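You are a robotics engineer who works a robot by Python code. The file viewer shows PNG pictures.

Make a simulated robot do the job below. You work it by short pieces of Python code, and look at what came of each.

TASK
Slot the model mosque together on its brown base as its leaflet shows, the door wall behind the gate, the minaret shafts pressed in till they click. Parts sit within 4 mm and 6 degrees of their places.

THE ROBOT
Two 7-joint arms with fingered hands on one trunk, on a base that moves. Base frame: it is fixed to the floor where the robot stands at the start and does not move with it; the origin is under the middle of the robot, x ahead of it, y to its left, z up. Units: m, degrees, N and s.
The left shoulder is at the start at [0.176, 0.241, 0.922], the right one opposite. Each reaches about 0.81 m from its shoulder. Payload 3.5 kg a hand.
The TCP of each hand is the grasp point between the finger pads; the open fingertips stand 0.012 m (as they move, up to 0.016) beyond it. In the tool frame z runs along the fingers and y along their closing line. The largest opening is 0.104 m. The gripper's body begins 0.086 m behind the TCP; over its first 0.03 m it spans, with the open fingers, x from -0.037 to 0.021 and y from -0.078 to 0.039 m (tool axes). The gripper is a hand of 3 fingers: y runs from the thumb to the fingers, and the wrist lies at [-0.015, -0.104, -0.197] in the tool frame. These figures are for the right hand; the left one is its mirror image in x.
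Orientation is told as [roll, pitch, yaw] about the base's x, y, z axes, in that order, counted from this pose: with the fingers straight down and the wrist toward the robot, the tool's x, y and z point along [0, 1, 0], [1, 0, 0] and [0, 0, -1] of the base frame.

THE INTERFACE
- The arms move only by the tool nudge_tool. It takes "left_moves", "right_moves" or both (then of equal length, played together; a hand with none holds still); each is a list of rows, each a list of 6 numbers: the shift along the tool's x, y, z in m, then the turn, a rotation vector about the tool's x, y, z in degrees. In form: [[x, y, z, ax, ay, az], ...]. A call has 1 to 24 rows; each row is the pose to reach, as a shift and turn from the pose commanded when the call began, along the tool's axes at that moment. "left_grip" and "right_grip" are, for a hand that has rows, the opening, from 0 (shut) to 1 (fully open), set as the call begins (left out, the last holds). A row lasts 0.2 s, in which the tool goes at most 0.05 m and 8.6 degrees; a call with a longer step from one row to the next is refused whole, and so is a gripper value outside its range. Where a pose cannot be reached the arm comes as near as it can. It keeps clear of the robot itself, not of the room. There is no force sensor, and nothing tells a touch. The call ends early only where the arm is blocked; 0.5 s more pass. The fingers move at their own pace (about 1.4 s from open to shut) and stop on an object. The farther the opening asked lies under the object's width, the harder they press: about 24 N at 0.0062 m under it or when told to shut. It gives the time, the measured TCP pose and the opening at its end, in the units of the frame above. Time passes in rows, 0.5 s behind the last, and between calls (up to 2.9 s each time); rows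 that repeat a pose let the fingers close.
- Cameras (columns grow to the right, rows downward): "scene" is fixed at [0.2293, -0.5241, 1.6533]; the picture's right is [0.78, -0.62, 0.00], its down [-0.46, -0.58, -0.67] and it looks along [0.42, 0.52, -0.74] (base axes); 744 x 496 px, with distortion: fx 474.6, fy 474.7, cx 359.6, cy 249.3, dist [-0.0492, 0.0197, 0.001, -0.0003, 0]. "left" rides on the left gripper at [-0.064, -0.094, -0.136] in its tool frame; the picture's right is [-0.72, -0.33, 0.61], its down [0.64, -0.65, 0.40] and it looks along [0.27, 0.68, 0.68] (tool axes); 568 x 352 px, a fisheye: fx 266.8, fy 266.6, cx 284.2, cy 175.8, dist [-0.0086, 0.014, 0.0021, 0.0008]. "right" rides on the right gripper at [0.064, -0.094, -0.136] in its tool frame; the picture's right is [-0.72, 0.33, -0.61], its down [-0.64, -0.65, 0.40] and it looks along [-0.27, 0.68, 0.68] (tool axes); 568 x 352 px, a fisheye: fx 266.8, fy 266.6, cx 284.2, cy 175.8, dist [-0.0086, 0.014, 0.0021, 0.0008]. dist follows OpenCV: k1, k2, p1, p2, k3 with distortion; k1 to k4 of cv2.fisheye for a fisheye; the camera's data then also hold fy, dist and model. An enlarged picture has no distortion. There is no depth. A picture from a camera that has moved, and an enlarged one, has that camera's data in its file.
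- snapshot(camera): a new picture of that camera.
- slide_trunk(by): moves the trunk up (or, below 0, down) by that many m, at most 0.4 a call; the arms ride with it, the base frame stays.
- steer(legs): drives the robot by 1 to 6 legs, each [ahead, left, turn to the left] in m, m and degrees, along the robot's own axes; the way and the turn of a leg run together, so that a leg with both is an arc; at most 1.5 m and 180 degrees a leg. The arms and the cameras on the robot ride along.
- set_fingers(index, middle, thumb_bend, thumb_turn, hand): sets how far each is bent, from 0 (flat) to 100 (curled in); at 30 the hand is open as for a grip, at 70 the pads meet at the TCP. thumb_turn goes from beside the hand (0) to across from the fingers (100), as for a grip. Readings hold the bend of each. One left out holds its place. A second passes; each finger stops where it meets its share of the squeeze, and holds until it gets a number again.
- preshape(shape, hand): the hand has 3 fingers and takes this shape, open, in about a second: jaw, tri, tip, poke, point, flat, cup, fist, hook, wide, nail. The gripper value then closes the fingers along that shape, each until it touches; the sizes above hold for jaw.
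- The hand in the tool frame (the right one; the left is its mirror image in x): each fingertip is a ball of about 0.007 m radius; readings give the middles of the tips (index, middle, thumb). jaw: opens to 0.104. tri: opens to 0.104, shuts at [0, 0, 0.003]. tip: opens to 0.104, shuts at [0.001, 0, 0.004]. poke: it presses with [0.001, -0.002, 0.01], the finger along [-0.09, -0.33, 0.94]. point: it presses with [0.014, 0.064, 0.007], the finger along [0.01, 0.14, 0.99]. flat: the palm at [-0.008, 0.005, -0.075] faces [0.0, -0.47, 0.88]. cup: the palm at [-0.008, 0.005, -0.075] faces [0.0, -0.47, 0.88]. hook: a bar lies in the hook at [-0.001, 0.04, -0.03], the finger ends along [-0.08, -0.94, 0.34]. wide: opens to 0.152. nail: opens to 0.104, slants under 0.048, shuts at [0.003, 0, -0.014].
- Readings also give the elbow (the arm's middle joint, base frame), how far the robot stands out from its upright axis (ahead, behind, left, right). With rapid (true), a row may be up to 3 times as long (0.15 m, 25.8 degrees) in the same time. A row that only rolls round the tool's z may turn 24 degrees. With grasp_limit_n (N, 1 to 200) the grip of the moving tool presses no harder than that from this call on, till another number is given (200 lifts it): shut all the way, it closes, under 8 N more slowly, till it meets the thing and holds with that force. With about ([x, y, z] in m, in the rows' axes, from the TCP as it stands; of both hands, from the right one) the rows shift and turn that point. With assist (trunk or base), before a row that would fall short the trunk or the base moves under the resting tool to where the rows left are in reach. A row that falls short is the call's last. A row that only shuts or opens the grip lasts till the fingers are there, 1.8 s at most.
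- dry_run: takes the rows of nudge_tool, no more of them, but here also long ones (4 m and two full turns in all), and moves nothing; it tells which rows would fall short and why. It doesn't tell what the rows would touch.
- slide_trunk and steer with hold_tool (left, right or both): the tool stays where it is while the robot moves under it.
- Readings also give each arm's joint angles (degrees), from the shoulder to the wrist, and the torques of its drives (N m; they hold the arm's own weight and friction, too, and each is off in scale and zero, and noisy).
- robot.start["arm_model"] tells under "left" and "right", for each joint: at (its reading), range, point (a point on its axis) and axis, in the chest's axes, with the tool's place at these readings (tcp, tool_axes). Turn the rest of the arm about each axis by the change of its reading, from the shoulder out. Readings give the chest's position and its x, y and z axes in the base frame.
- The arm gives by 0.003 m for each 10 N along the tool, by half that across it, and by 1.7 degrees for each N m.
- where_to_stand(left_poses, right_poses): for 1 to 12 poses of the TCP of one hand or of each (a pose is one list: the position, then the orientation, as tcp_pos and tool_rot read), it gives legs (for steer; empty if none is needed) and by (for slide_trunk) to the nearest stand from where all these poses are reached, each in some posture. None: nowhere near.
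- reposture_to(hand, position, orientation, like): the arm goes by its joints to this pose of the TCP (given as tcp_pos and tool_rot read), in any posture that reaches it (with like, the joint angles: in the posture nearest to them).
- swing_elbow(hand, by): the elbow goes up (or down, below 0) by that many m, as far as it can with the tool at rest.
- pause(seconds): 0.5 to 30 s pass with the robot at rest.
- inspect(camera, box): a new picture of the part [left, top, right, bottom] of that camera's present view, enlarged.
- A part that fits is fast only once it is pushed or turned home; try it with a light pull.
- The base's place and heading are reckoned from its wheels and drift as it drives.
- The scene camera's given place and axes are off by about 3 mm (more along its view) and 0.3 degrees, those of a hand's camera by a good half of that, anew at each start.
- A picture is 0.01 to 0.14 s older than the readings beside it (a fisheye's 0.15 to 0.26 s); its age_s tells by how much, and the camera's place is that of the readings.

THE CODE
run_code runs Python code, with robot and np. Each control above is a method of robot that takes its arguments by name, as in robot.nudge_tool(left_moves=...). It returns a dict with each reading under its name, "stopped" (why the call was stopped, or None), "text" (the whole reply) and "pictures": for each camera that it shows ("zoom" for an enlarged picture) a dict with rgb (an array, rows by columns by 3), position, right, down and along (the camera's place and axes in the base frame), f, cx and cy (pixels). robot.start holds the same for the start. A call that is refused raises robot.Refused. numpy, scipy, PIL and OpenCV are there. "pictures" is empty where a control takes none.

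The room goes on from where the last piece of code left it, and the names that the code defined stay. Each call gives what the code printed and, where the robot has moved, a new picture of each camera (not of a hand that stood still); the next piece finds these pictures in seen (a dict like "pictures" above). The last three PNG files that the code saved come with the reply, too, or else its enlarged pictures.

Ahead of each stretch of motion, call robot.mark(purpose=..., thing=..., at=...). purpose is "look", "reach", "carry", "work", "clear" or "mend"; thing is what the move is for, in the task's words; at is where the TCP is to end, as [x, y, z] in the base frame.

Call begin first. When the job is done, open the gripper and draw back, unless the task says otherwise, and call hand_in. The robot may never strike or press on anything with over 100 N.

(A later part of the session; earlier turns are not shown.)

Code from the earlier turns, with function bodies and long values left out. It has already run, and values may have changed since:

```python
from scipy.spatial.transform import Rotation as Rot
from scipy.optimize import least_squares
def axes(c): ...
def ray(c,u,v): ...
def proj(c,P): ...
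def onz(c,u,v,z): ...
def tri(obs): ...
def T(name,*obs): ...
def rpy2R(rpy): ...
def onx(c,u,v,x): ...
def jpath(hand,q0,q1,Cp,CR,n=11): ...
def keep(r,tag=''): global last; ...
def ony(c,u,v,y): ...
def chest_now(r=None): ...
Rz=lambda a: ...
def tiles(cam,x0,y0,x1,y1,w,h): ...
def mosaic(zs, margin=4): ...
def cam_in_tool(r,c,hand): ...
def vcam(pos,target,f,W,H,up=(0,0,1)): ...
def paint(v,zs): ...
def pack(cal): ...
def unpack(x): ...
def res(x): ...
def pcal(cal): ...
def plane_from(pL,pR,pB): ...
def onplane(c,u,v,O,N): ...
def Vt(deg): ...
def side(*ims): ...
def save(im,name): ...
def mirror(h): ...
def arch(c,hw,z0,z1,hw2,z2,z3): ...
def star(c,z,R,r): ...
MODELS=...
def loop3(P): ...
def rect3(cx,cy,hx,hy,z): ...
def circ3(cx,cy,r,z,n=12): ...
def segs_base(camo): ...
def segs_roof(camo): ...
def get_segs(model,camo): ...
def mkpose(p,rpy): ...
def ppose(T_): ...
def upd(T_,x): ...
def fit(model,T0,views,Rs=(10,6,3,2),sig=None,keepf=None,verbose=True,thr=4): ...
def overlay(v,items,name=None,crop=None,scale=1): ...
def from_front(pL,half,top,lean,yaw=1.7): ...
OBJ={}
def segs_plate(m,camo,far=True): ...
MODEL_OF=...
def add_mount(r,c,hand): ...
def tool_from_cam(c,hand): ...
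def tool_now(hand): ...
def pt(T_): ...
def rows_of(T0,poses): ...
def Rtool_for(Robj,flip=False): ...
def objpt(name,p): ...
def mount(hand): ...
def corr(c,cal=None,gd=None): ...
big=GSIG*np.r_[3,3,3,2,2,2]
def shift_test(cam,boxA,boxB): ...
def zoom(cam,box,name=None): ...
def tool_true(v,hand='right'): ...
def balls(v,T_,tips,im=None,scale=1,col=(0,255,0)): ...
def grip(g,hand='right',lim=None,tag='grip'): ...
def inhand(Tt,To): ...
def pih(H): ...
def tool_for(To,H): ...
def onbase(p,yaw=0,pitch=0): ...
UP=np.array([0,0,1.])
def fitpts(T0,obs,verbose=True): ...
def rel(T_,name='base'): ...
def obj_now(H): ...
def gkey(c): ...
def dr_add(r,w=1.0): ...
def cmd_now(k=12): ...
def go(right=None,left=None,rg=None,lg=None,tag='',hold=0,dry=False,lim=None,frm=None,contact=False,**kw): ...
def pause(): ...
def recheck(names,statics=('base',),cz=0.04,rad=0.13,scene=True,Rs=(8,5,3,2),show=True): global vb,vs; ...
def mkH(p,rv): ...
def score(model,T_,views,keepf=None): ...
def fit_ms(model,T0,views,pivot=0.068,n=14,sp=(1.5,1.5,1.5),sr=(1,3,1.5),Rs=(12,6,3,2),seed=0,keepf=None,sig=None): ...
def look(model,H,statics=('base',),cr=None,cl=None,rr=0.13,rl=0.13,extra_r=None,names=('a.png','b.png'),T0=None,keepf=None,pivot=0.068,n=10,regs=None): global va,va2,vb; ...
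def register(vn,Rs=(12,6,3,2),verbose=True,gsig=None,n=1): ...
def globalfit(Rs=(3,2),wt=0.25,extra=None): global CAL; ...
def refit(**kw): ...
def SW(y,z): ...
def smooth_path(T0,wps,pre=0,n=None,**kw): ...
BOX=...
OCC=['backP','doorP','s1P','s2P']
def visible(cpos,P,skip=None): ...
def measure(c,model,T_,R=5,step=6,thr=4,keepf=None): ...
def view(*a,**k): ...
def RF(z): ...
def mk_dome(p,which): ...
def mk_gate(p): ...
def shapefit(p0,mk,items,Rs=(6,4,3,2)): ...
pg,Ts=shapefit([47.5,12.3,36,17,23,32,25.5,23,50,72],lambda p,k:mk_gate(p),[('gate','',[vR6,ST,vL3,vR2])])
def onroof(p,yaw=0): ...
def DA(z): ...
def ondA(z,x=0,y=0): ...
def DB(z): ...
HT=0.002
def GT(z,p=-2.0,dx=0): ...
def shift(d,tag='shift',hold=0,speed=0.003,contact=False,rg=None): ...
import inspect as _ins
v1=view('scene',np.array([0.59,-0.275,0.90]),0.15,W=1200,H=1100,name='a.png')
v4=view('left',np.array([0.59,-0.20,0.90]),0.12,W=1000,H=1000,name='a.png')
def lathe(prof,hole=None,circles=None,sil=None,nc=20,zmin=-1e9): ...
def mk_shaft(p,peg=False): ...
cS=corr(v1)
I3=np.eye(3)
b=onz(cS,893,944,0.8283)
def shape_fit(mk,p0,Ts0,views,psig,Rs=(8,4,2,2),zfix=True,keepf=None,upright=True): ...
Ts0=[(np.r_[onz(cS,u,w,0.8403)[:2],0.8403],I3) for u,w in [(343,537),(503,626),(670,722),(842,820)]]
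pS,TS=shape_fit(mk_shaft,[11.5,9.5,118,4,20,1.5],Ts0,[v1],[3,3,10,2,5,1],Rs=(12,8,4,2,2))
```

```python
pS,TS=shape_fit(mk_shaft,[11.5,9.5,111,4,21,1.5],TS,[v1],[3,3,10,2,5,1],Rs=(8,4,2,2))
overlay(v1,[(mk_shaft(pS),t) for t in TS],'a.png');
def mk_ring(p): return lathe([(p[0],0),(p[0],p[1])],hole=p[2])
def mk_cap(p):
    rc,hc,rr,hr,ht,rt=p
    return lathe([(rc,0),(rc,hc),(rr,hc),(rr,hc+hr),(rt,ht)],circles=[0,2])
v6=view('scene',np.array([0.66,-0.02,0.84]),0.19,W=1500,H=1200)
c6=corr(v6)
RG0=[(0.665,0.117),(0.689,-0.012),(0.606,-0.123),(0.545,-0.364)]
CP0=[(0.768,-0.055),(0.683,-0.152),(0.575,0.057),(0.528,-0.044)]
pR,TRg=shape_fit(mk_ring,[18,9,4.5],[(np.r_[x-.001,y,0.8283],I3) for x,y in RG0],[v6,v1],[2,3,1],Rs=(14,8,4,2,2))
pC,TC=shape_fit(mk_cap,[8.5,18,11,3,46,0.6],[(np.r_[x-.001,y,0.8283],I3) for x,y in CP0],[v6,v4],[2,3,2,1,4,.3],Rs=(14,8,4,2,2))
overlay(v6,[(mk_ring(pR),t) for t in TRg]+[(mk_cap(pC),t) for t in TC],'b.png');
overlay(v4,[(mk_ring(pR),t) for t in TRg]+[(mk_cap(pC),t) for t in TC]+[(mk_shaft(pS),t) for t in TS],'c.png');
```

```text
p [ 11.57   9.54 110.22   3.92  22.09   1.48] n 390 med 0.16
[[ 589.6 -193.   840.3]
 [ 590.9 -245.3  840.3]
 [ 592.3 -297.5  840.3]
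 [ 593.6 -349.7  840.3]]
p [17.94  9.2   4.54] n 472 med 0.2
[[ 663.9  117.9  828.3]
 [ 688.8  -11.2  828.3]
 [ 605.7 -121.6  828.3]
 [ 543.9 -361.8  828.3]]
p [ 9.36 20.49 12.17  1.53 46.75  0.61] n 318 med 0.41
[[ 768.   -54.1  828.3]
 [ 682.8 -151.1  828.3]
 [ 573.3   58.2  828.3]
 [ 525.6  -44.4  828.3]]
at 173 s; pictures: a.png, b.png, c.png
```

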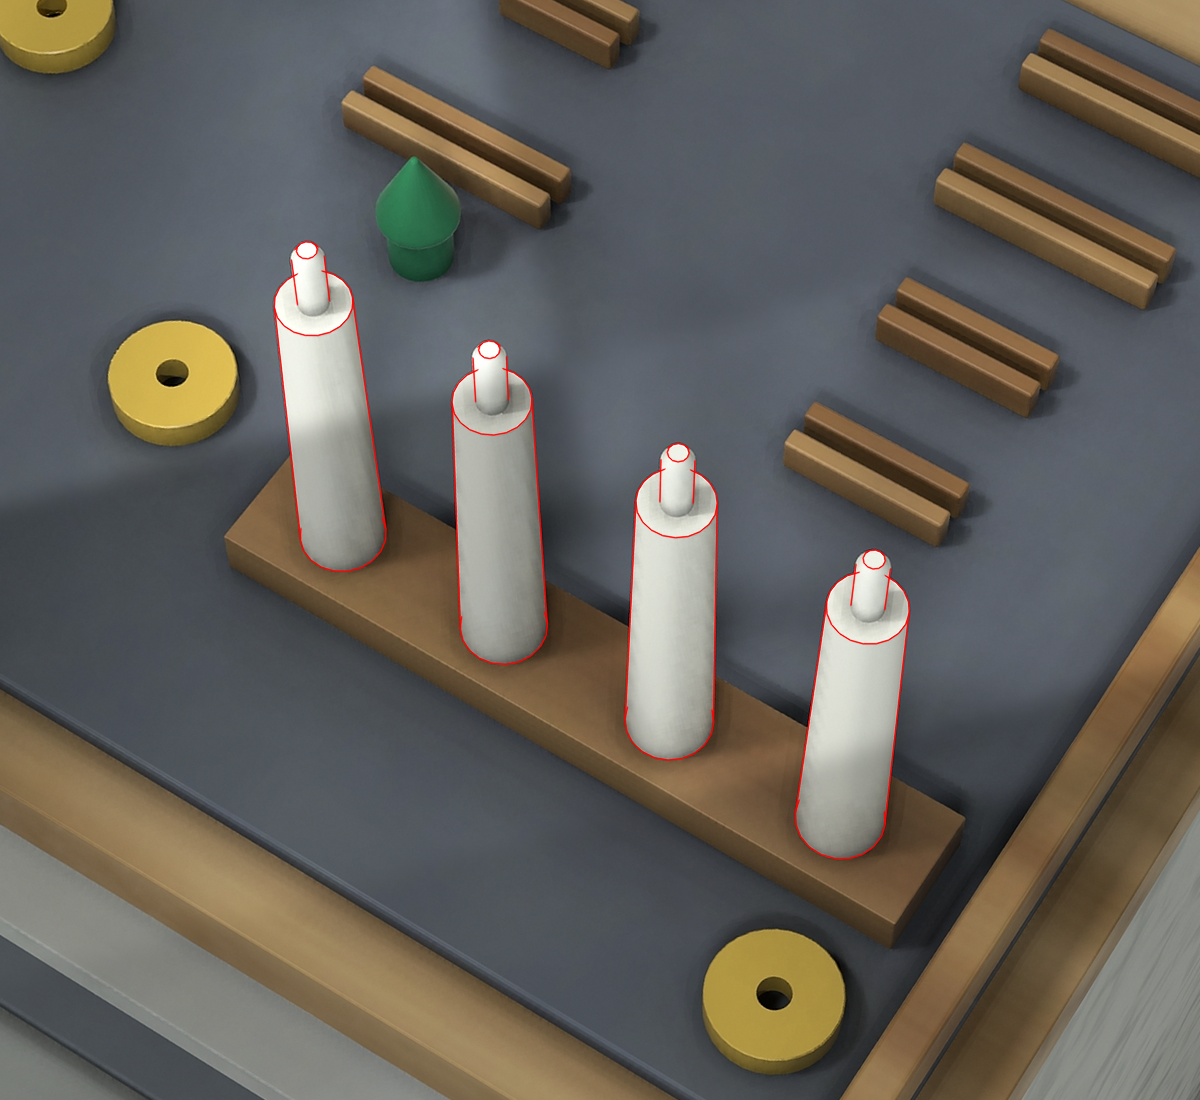

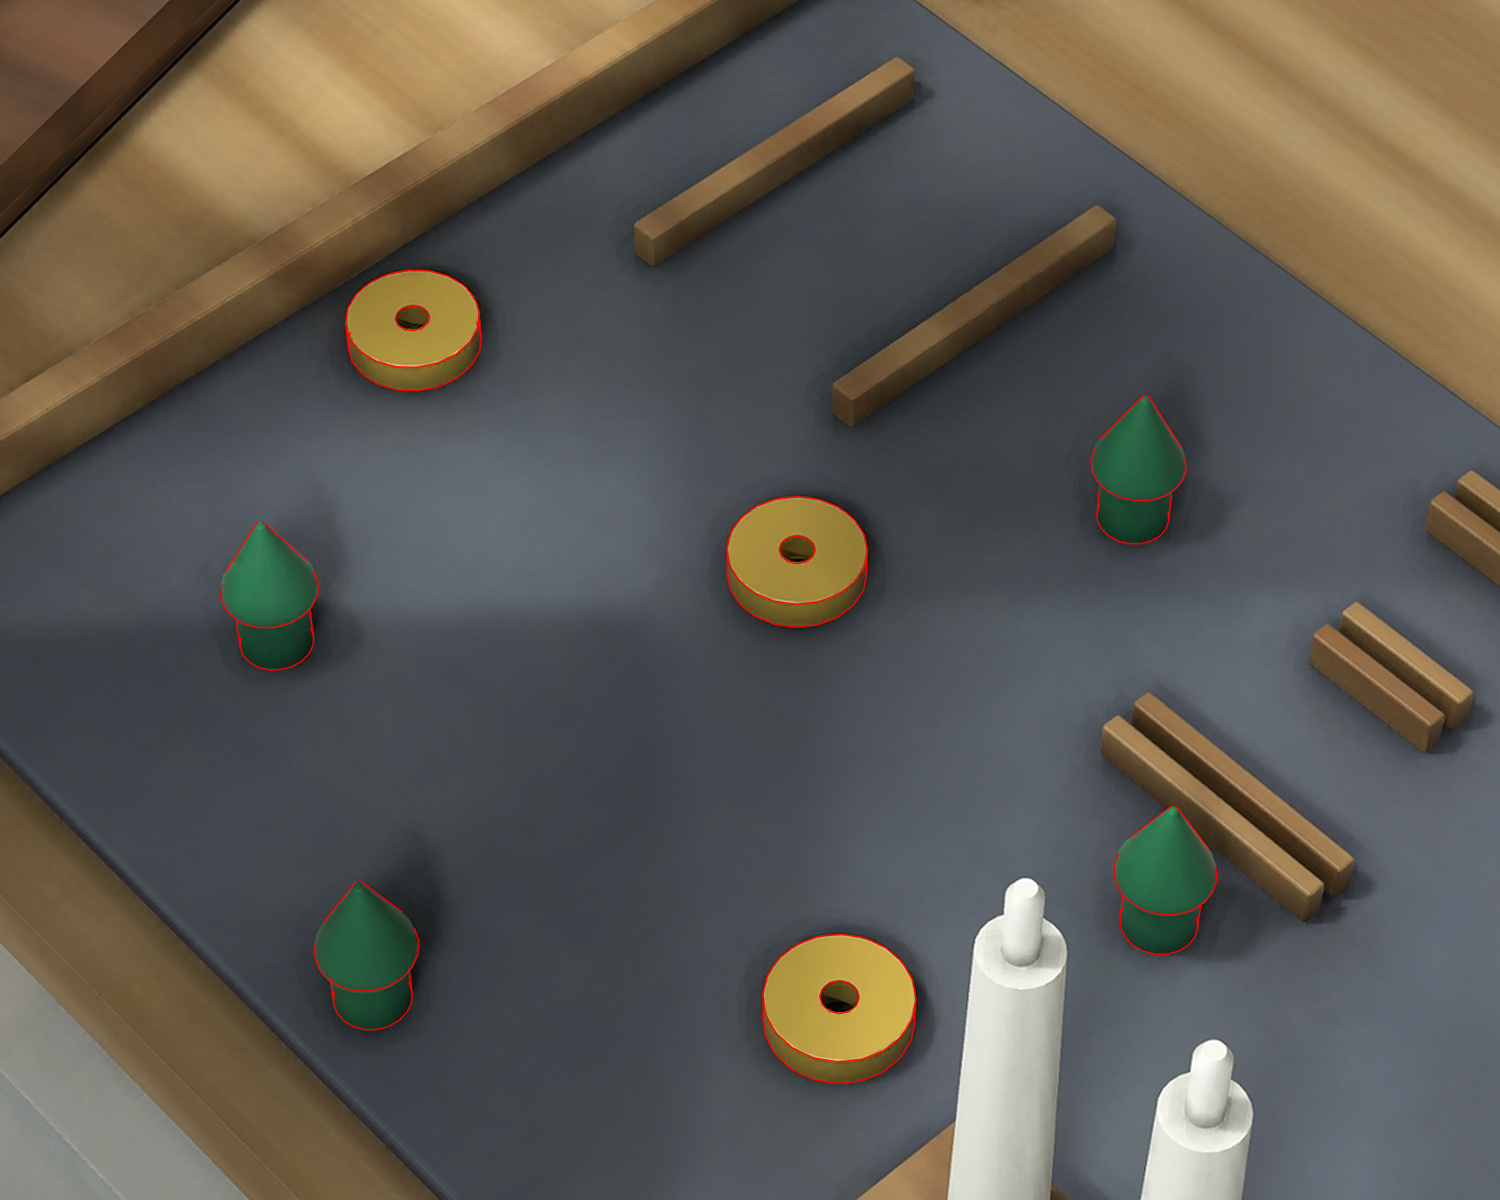

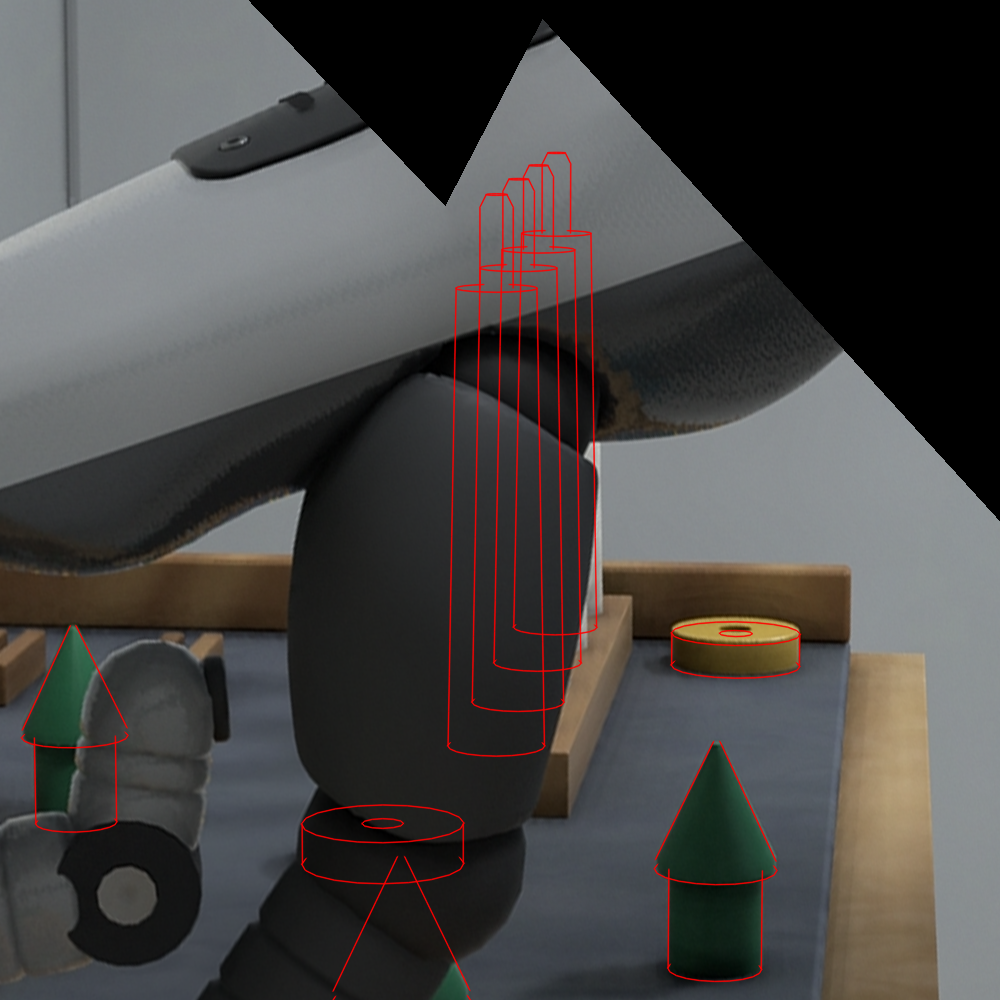

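```python
from scipy.spatial import cKDTree
pS=np.array([11.5,9.5,110,4,22,1.5]);SH=mk_shaft(pS);pR=np.array([18,9,4.5]);RING=mk_ring(pR);CAP=mk_cap(pC)
for i in range(4): OBJ['sh%d'%i]=TS[i];MODEL_OF['sh%d'%i]=SH;OBJ['rg%d'%i]=TRg[i];MODEL_OF['rg%d'%i]=RING;OBJ['cp%d'%i]=TC[i];MODEL_OF['cp%d'%i]=CAP
HOLE={'A':(0.074,0.110),'B':(0.074,-0.110),'C':(-0.074,-0.110),'D':(-0.074,0.110)}
def hole(k,z=0): return onbase([*HOLE[k],z])[0]
def chain(pts,step=0.006):
    o=[]
    for a,b in zip(pts[:-1],pts[1:]):
        a=np.array(a,float)/1000;b=np.array(b,float)/1000;n=max(2,int(np.linalg.norm((b-a)[:3])/step)+1);o+=list(a+(b-a)*np.linspace(0,1,n)[:,None])
    return np.array(o)
def hand_sph(w=0.02,load=None,mir=1):
    h=w*500
    S=[chain([(6,h+7,4,8),(6,h+17,-18,10),(8,h*.7+28,-48,11),(10,25,-90,13)]),chain([(-11,h+7,4,8),(-11,h+19,-16,10),(-13,h*.7+34,-48,11),(-15,25,-90,13)]),
       chain([(0,-h-7,2,8),(0,-h-20,-18,11),(0,-h*.5-38,-55,17),(-3,-45,-85,20)]),
       chain([(-8,12,-108,30),(-8,-52,-108,32),(-15,-104,-197,50)],0.012),chain([(-8,5,-112,32),(-12,-60,-170,45)],0.012),chain([(64,-94,-140,28),(30,-100,-165,28)],0.012)]
    if load=='shaft': S.append(chain([(-2.5,-1.5,-33,5),(-2.5,-1.5,-10,10),(-2.5,-1.5,92,12),(-2.5,-1.5,106,6)]))
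    if load=='ring': S.append(np.array([[-2.5+13*np.cos(a),13*np.sin(a),6,6] for a in np.arange(12)*np.pi/6])/1000)
    if load=='cap': S.append(chain([(-2.5,0,-30,2),(-2.5,0,-6,12),(-2.5,0,8,9)]))
    S=np.concatenate(S);S[:,0]*=mir;return S
def boxpts(c,h,step=0.004):
    g=[np.linspace(c[i]-h[i],c[i]+h[i],max(2,int(2*h[i]/step)+1)) for i in range(3)];G_=np.stack(np.meshgrid(*g),-1).reshape(-1,3)
    return G_[(abs(abs(G_-c)-h)<1e-9).any(1)]
def cylpts(p,prof):
    o=[]
    for (r0,z0),(r1,z1) in zip(prof[:-1],prof[1:]):
        for t in np.linspace(0,1,max(2,int(np.hypot(r1-r0,z1-z0)/3))):
            o+=[[(r0+(r1-r0)*t)*np.cos(a),(r0+(r1-r0)*t)*np.sin(a),z0+(z1-z0)*t] for a in np.arange(16)*np.pi/8]
    return p+np.array(o)/1000
PF={'sh':[(11.5,0),(9.5,110),(4,110),(4,132),(0,132)],'rg':[(18,0),(18,9),(0,9)],'cp':[(9.4,0),(9.4,20.5),(12.2,20.5),(0,47)]}
def obstacles(skip=()):
    Bc,BR=OBJ['base'];O={}
    O['house']=Bc+boxpts(np.array([0,0,.04]),np.array([.061,.076,.04]))@BR.T
    O['gate']=Bc+boxpts(np.array([-.082,0,.037]),np.array([.003,.032,.037]))@BR.T
    d=[(s*r*np.array([1,0,0])+[0,0,z],s*r*np.array([0,1,0])+[0,0,z]) for z,rm in zip(np.linspace(.08,.198,30),np.interp(np.linspace(80,198,30),[80,100,122,145,168,175,198],[28,30,41,33,5,12,12])/1000) for r in np.linspace(0,rm,8) for s in(1,-1)]
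    O['dome']=Bc+np.array(d).reshape(-1,3)@BR.T
    for n in OBJ:
        if n[:2] in PF and n[2:].isdigit() and n not in skip: O[n]=cylpts(OBJ[n][0],PF[n[:2]])
    Pl,Rl=np.array(last['left_tcp_pos']),rpy2R(last['left_tool_rot']);S=hand_sph(0,mir=-1);u=Rot.random(60,random_state=0).apply([0,0,1])
    O['lefthand']=Pl+(S[:,None,:3]+S[:,None,3:]*u).reshape(-1,3)@Rl.T
    return {k:cKDTree(v) for k,v in O.items()}
def clearance(T0,wps,w=0.02,load=None,skip=(),show=0.04,**kw):
    path=smooth_path(T0,wps,n=70,**kw);S=hand_sph(w,load);O=obstacles(skip);res={}
    for i,(P,R) in enumerate(path):
        Q=P+S[:,:3]@R.T
        for k,t in O.items():
            d=t.query(Q)[0]-S[:,3];j=d.argmin()
            if k not in res or d[j]<res[k][0]: res[k]=(d[j],i,j)
    print('clear:',{k:(round(d*1000),i,np.round(S[j,:3]*1000).astype(int).tolist()) for k,(d,i,j) in res.items() if d<show},'rows',len(smooth_path(T0,wps,**kw)))
print(rpy2R([0,0,0]))
Tn=tool_now('right')
def reach(poses,T0=None):
    T0=T0 or tool_now('right');d=robot.dry_run(right_moves=rows_of(T0,poses));return 'ok' if d['text'].startswith('every row is in reach') else d['text'][:230]
for k in 'ADBC':
    for yaw in (20,40,60,80):
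        R_=rpy2R([0,0,yaw]);P=hole(k,0.098)
        print(k,yaw,reach([(Tn[0]+UP*0.15,Tn[1]),(P+UP*0.12,R_),(P,R_),(P-UP*0.012,R_)]))
```

```text
[[ 0.  1.  0.]
 [ 1.  0.  0.]
 [ 0.  0. -1.]]
A 20 ok
A 40 ok
A 60 ok
A 80 ok
D 20 ok
D 40 ok
D 60 ok
D 80 ok
B 20 ok
B 40 ok
B 60 ok
B 80 ok
C 20 ok
C 40 ok
C 60 ok
C 80 ok
at 173 s; pictures: scene
```

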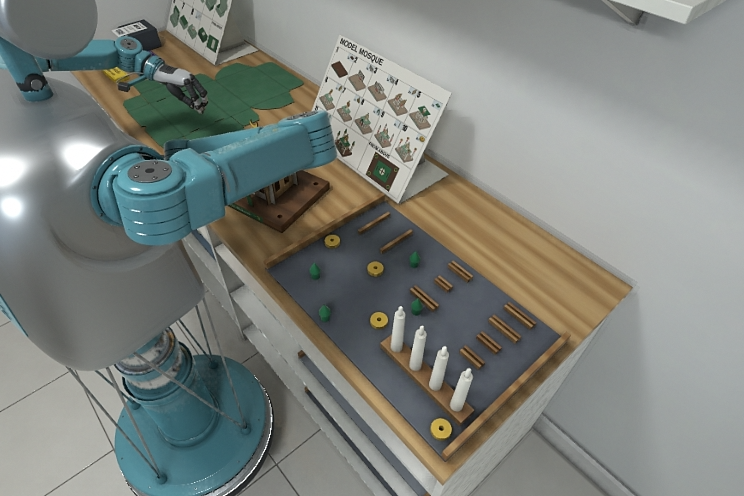

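```python
Tn=tool_now('right');Xb=OBJ['base'][1][:,0];Yb=OBJ['base'][1][:,1]
def over_shaft(n,yaw,z):
    R_=rpy2R([0,0,yaw]);return np.r_[OBJ[n][0][:2],z]-R_@np.array([-0.0025,-0.001,0]),R_
wp=[(Tn[0]+UP*0.030-Xb*0.0005,Tn[1],0.012),(Tn[0]+UP*0.07-Xb*0.012-Yb*0.01,Tn[1],0.03),(np.array([0.60,0.235,1.01]),rpy2R([0,-4,35])),(np.array([0.675,0.05,1.02]),rpy2R([0,0,30])),over_shaft('sh0',5,1.005)]
clearance(Tn,wp,w=0.008,vmax=0.049,blend=0.04,acc=0.018)
go(right=wp,frm=Tn,dry=True,vmax=0.049,blend=0.04,acc=0.018)
print([np.round((p[0]-Tn[0])*1000,1).tolist() for p in smooth_path(Tn,wp,vmax=0.049,blend=0.04,acc=0.018)[:8]])
save(v4['rgb'][:50,:50],'a.png')
```

```text
clear: {'house': (-5, 0, [-11, 23, -16]), 'gate': (-2, 4, [-11, 11, 4]), 'dome': (12, 2, [8, 31, -48]), 'sh0': (23, 69, [6, 11, 4])} rows 18
rows 18 right hand would fall short: row 7, 8, 9, 10 (row 7: joint 4 at its end (1 is at the shoulder); short by 0.01 m and 2.0 degrees; another posture of the arm reaches the last pose; with assist the robot looks for a place from which the rows are in reach)
right fingertips at the last pose, as now bent (base frame): [[0.598, -0.19, 1.001], [0.591, -0.2, 1.063], [0.586, -0.191, 1.003]]
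[[-0.2, -0.1, 10.2], [-0.5, -0.4, 22.1], [-1.7, -2.3, 34.9], [-5.7, -10.4, 58.8], [-1.3, -31.0, 76.0], [13.6, -68.5, 88.6], [29.2, -107.6, 101.1], [46.2, -149.9, 108.4]]
at 173 s; pictures: scene, a.png
```

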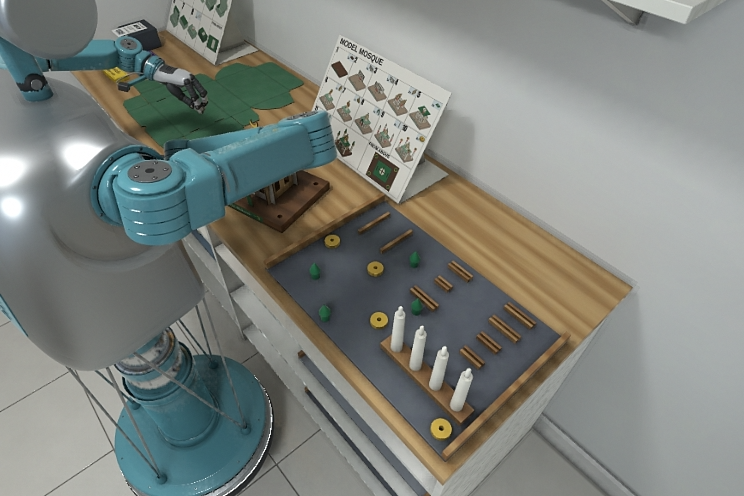

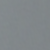

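```python
wp=[(Tn[0]+UP*0.030-Xb*0.0005,Tn[1],0.012),(Tn[0]+UP*0.07-Xb*0.012-Yb*0.01,Tn[1],0.03),(np.array([0.625,0.24,1.00]),rpy2R([0,-2,42])),(np.array([0.695,0.05,1.015]),rpy2R([0,0,32])),over_shaft('sh0',5,1.005)]
KW=dict(vmax=0.049,blend=0.04,acc=0.018)
clearance(Tn,wp,w=0.008,**KW)
d=robot.dry_run(right_moves=rows_of(Tn,smooth_path(Tn,wp,**KW)));print(d['text'][:200])
if d['text'].startswith('every row'):
    robot.mark(purpose='clear',thing='gate',at=[float(x) for x in Tn[0]+UP*0.07])
    r=grip(0.08);dr_add(r)
    vb=view('left',onbase([-0.08,0,0.05])[0],0.06,W=900,H=800,name='a.png')
```

```text
clear: {'house': (-5, 0, [-11, 23, -16]), 'gate': (-3, 5, [-11, 11, 4]), 'dome': (12, 2, [8, 31, -48]), 'sh0': (23, 69, [6, 11, 4])} rows 20
every row is in reach
right fingertips at the last pose, as now bent (base frame): [[0.598, -0.19, 1.001], [0.591, -0.2, 1.063], [0.586, -0.191, 1.003]]
t 174.5 w 0.011 [68.0, 95.0, 66.0, 100.0] [[0.0007, 0.0099, 0.0034], [-0.0087, -0.0045, -0.051], [0.0002, -0.0113, 0.0018]] [0.5628, 0.3587, 0.9039] [3.6, -10.8, 14.6]
at 175 s; pictures: scene, right, a.png
```

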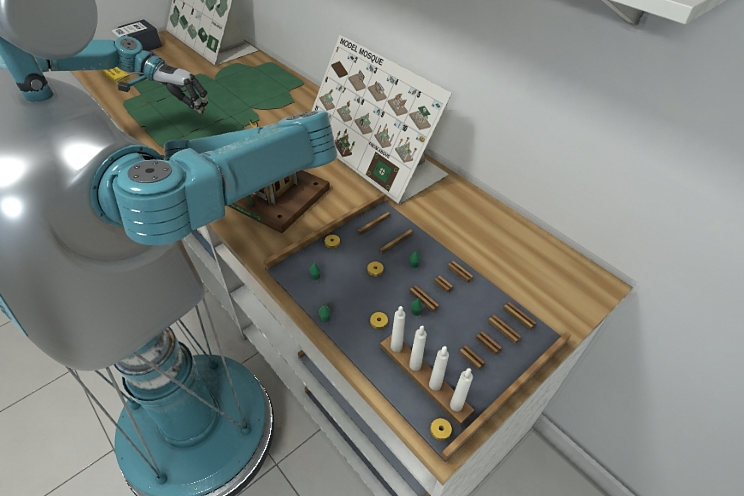

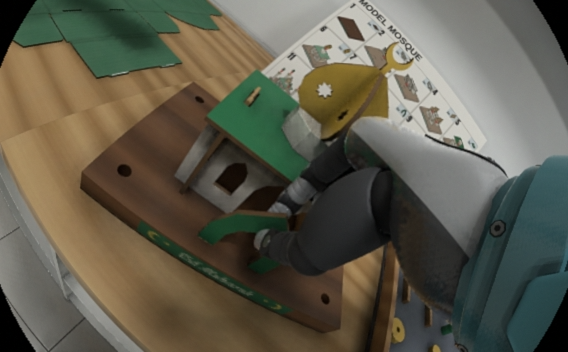

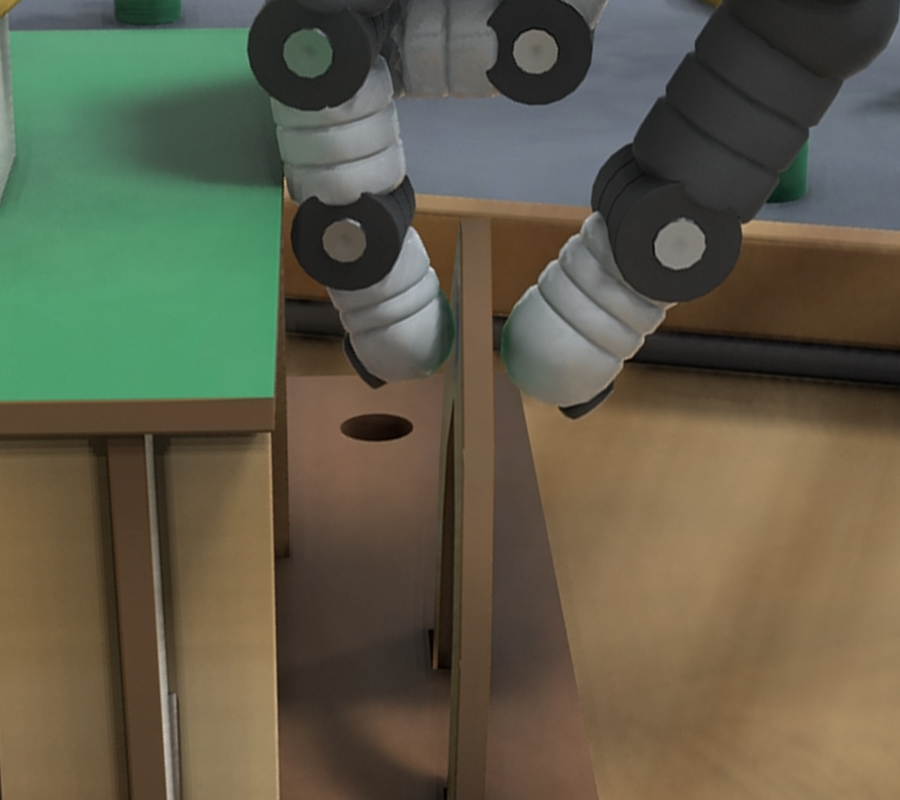

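```python
Tn=tool_now('right')
wp[0]=(Tn[0]+UP*0.034+Xb*0.0005,Tn[1],0.012);wp[1]=(Tn[0]+UP*0.075-Xb*0.010-Yb*0.008,Tn[1],0.03)
robot.mark(purpose='reach',thing='minaret shaft',at=[float(x) for x in over_shaft('sh0',5,0.938)[0]])
r=go(right=wp,frm=Tn,tag='to shaft0',**KW)
r=keep(robot.preshape(shape='jaw',hand='right'),'preshape');print(r['right_fingertips'],r['right_width'])
OCC.append('gateP') if 'gate' in BOX else None
recheck(['gateP','doorP','roofP','domeAP','domeBP'])
```

```text
right t 179.2 rows 20 at [ 593.7 -190.9 1005.4] [0.21 0.05 5.31] err [ 3.4 -0.4  0.4] [0.21 0.06 0.31] w 0.0067 q [116.4, 132.3, -100.7, 129.8, 77.5, -65.0, 8.4] tq [-0.92, -3.05, 4.89, 1.37, -0.07, 0.57, 0.15]
[[0.0059, 0.0584, 0.0027], [-0.011, 0.053, 0.0042], [0.0002, -0.0582, 0.0017]] 0.0997
reg ('left', 180.1) [-0.1  -0.16 -0.44] [-0.019 -0.014  0.007] 231
gateP [-81.67  -1.09  -1.11] [-0.04 -3.23  0.01]
doorP [-45.15   0.25   0.35] [-0.1   0.08 -0.34]
roofP [-0.29  0.24 80.04] [-0.11 -0.04 -0.58]
domeAP [ -0.71   0.31 102.11] [-0.01  0.03 89.92]
domeBP [ -0.7    0.32 101.83] [ 0.14 -0.02  0.18]
at 180 s; pictures: scene, right, b.png
```

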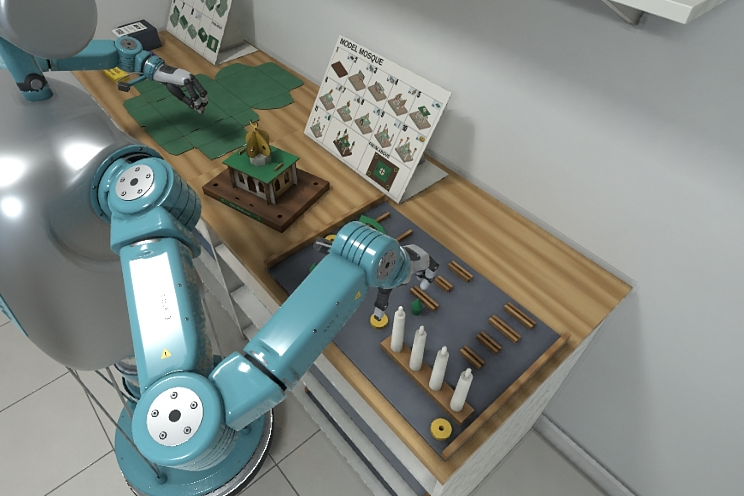

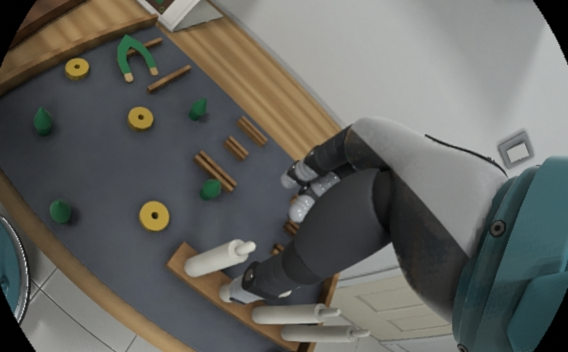

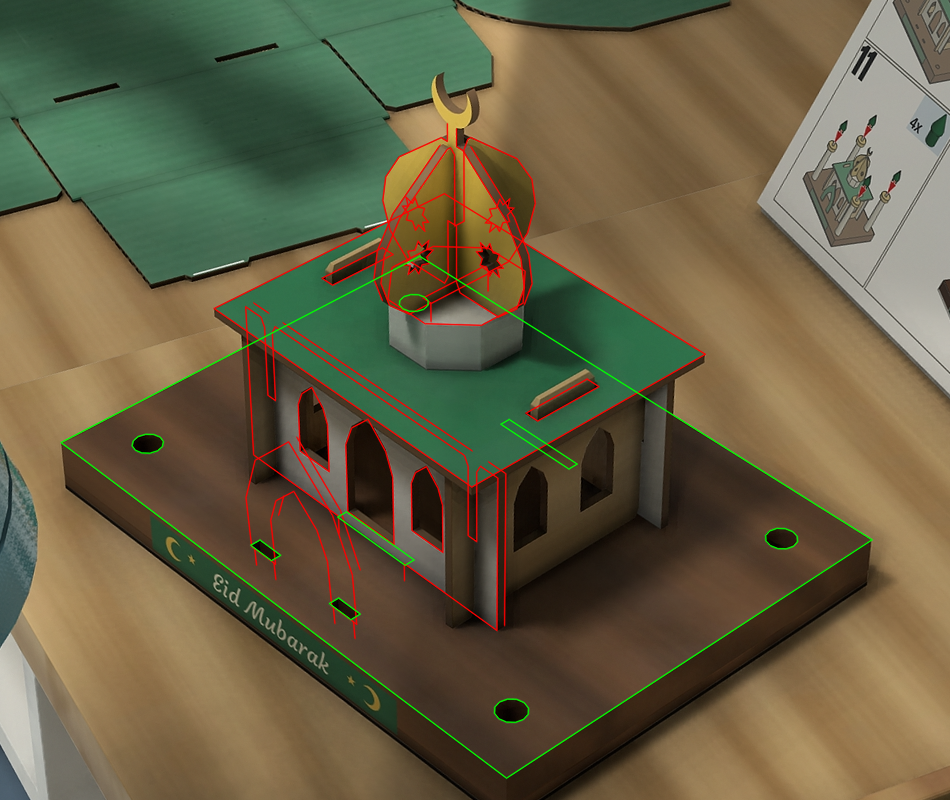

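```python
if 'gateP' in OCC: OCC.remove('gateP')
del OBJ['gateP']
g0=np.array([0.755,0.06,0.835])
va=view('right',g0,0.08,W=1100,H=1000,name='a.png')
vs=view('scene',g0,0.09,W=1100,H=1000,name='b.png')
vb=view('left',g0,0.09,W=1100,H=1000,name='c.png')
print(MODELS['gate'])
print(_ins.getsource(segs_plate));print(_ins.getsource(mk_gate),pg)
```

```text
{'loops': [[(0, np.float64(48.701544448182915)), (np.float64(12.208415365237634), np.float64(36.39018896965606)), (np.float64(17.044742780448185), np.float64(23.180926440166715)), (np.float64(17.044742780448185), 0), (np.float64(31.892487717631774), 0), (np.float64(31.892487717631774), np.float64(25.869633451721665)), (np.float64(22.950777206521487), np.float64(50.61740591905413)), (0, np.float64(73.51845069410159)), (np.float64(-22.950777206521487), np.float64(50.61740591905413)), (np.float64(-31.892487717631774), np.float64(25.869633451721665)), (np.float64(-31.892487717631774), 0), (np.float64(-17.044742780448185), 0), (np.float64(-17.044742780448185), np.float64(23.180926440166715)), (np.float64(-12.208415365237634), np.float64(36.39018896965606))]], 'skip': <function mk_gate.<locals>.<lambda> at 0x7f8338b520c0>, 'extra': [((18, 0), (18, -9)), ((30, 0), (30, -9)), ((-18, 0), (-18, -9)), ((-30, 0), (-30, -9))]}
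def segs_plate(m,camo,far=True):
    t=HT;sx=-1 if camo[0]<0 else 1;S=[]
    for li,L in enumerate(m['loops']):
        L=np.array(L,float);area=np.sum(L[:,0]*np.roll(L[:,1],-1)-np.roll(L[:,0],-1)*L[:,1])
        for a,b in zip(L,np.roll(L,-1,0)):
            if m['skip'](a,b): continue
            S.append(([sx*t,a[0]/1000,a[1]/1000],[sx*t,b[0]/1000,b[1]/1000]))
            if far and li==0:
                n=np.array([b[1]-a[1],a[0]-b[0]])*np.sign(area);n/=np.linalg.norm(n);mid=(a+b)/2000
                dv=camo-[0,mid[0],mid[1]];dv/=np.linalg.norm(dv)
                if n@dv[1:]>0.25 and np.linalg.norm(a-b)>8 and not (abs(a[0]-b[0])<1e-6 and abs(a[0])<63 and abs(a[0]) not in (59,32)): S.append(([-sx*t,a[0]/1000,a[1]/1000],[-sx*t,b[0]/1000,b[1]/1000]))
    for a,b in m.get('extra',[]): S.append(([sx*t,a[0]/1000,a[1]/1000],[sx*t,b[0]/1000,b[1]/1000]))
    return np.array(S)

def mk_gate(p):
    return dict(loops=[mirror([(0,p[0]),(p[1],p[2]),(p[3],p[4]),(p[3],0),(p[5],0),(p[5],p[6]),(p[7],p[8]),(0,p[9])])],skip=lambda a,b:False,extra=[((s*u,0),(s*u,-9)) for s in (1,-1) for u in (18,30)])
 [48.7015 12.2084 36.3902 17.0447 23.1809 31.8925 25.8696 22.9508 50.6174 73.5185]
at 180 s; pictures: a.png, b.png, c.png
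```

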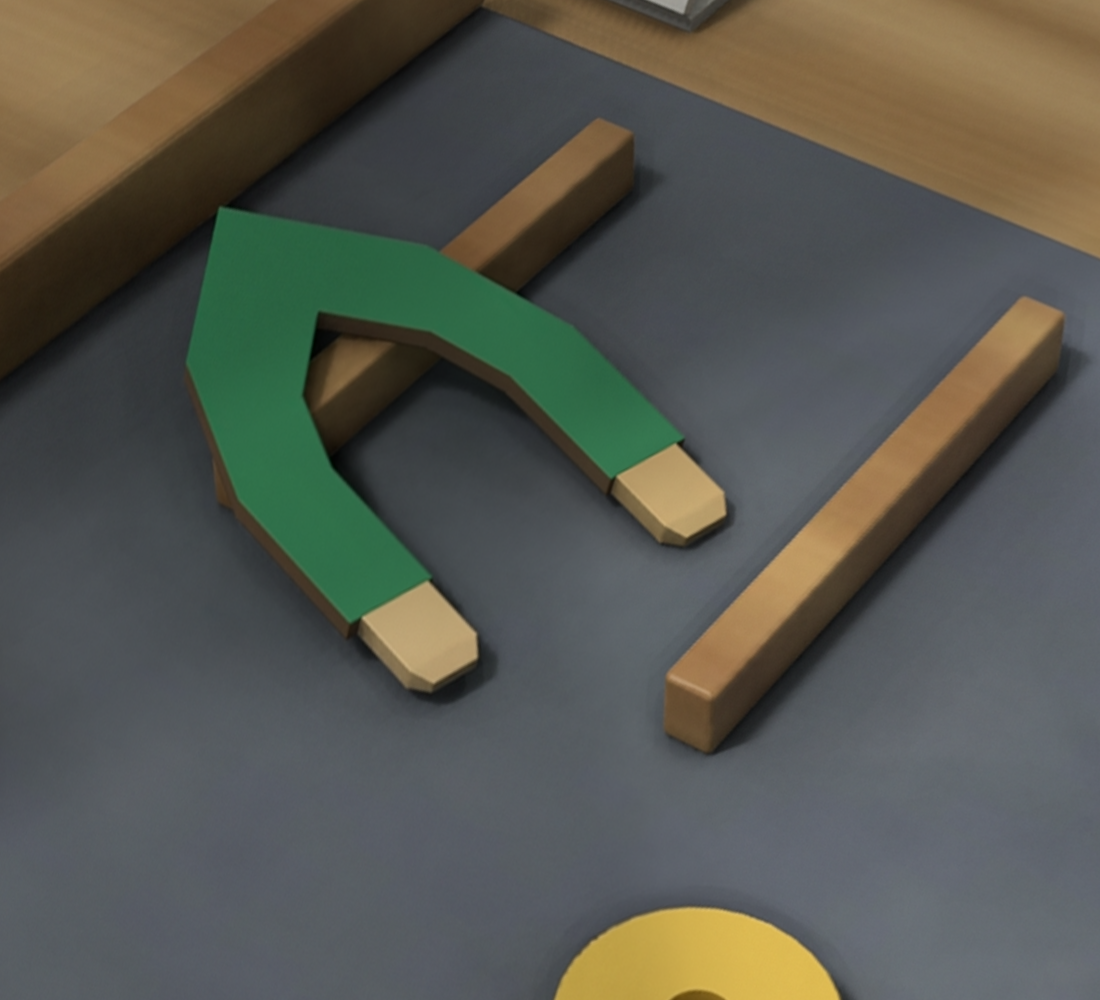

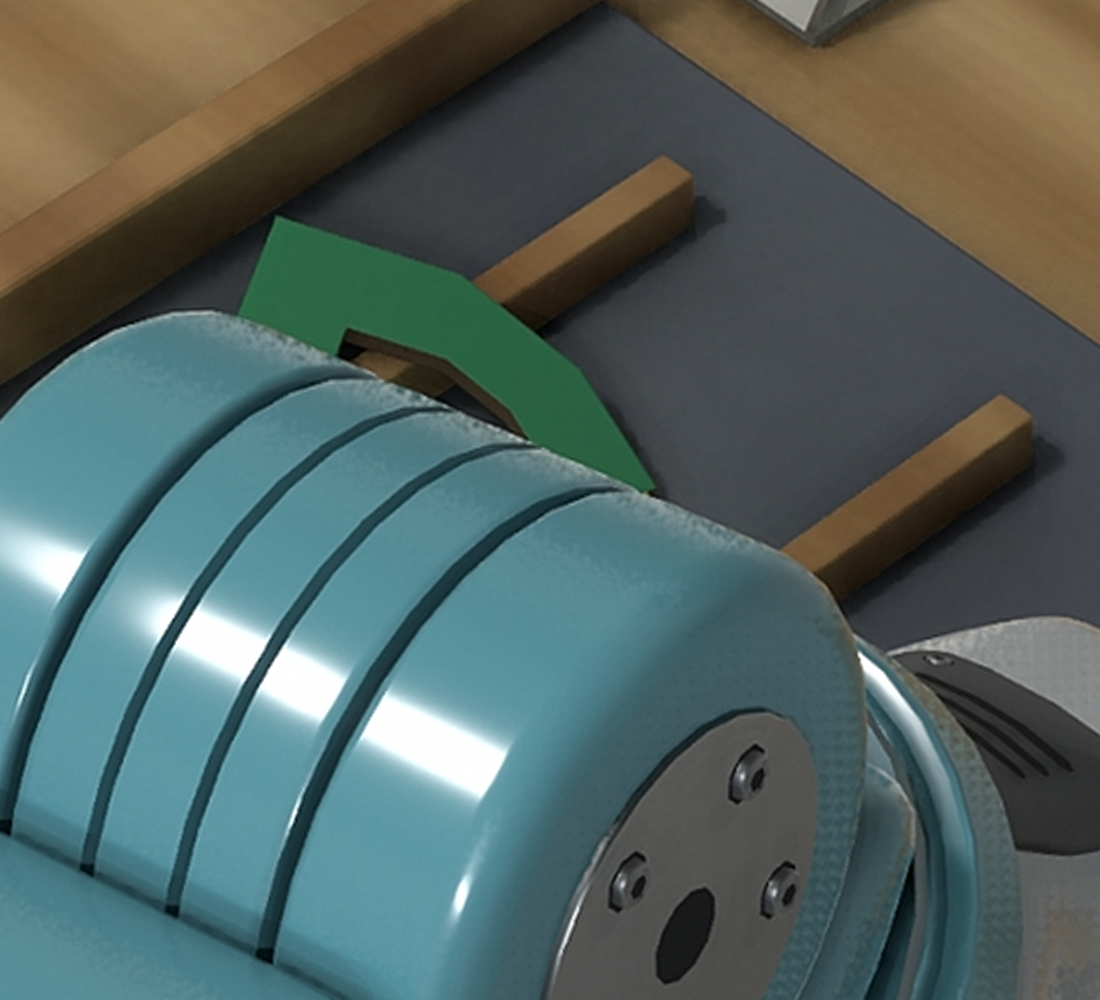

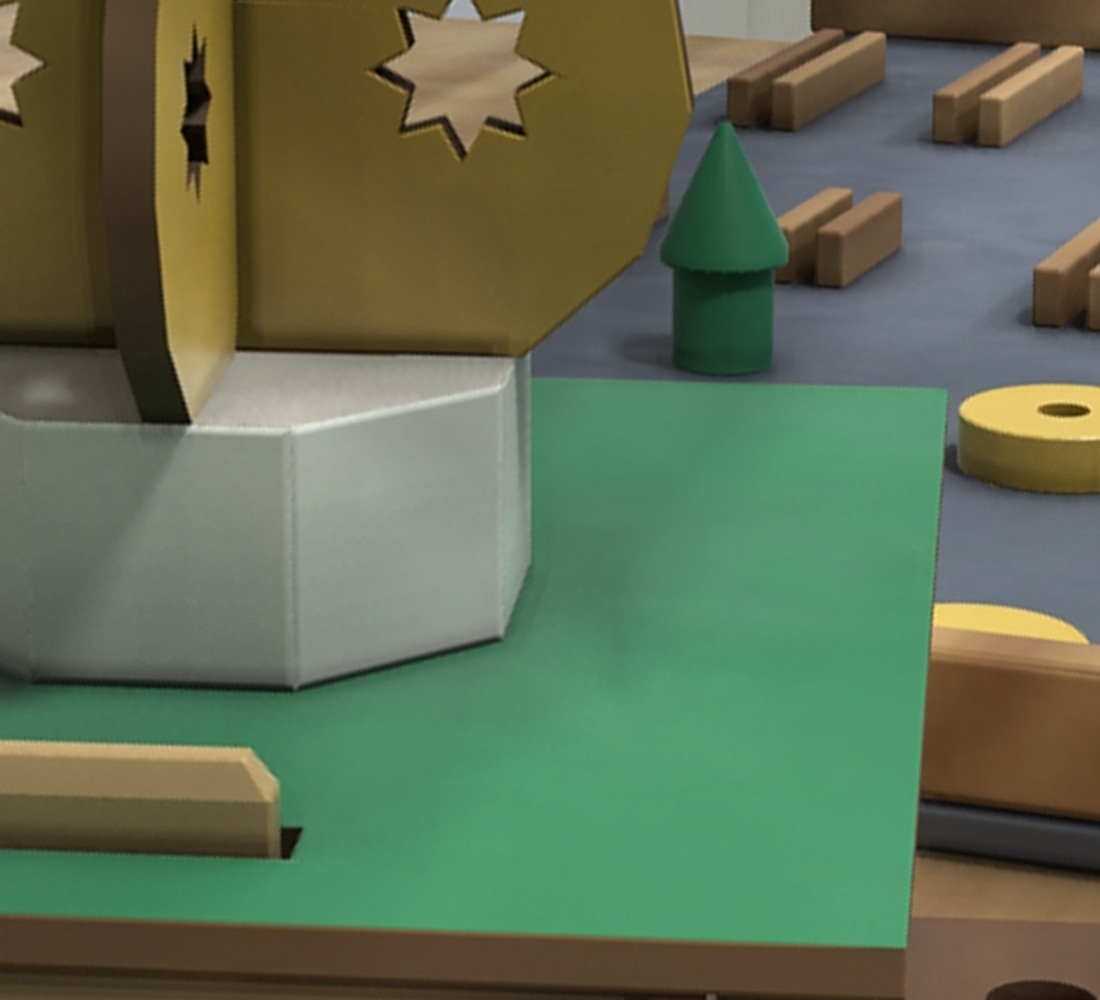

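```python
print(HT)
va2=view('right',np.array([0.66,-0.06,0.84]),0.14,W=1300,H=1100)
register([(va2,['rg0','rg1','rg2','cp0','cp1','cp2','cp3'])],gsig=big)
ca=corr(va);cs_=corr(vs)
for nm,pa,pb in [('apex',(220,207),(276,216)),('in apex',(320,312),(345,329)),('sh R',(683,439),(653,488)),('k1',(426,245),(457,272)),('k2',(573,325),(579,369)),('rail1 far',(600,119),(667,155)),('rail1 far b',(633,134),(693,173)),('rail2 far',(1027,296),(1003,394))]:
    print(nm,tri([(ca,*pa),(cs_,*pb)]) if False else T([(va,*pa),(vs,*pb)]) if False else '')
overlay(va2,[(MODEL_OF[n],OBJ[n]) for n in ['rg0','rg1','rg2','cp0','cp1','cp2','cp3','sh0']],'a.png');
```

```text
0.002
reg ('right', 180.1) [-0.44  0.65 -0.8 ] [-0.025 -0.002 -0.02 ] 271
apex 
in apex 
sh R 
k1 
k2 
rail1 far 
rail1 far b 
rail2 far 
at 180 s; pictures: a.png
```

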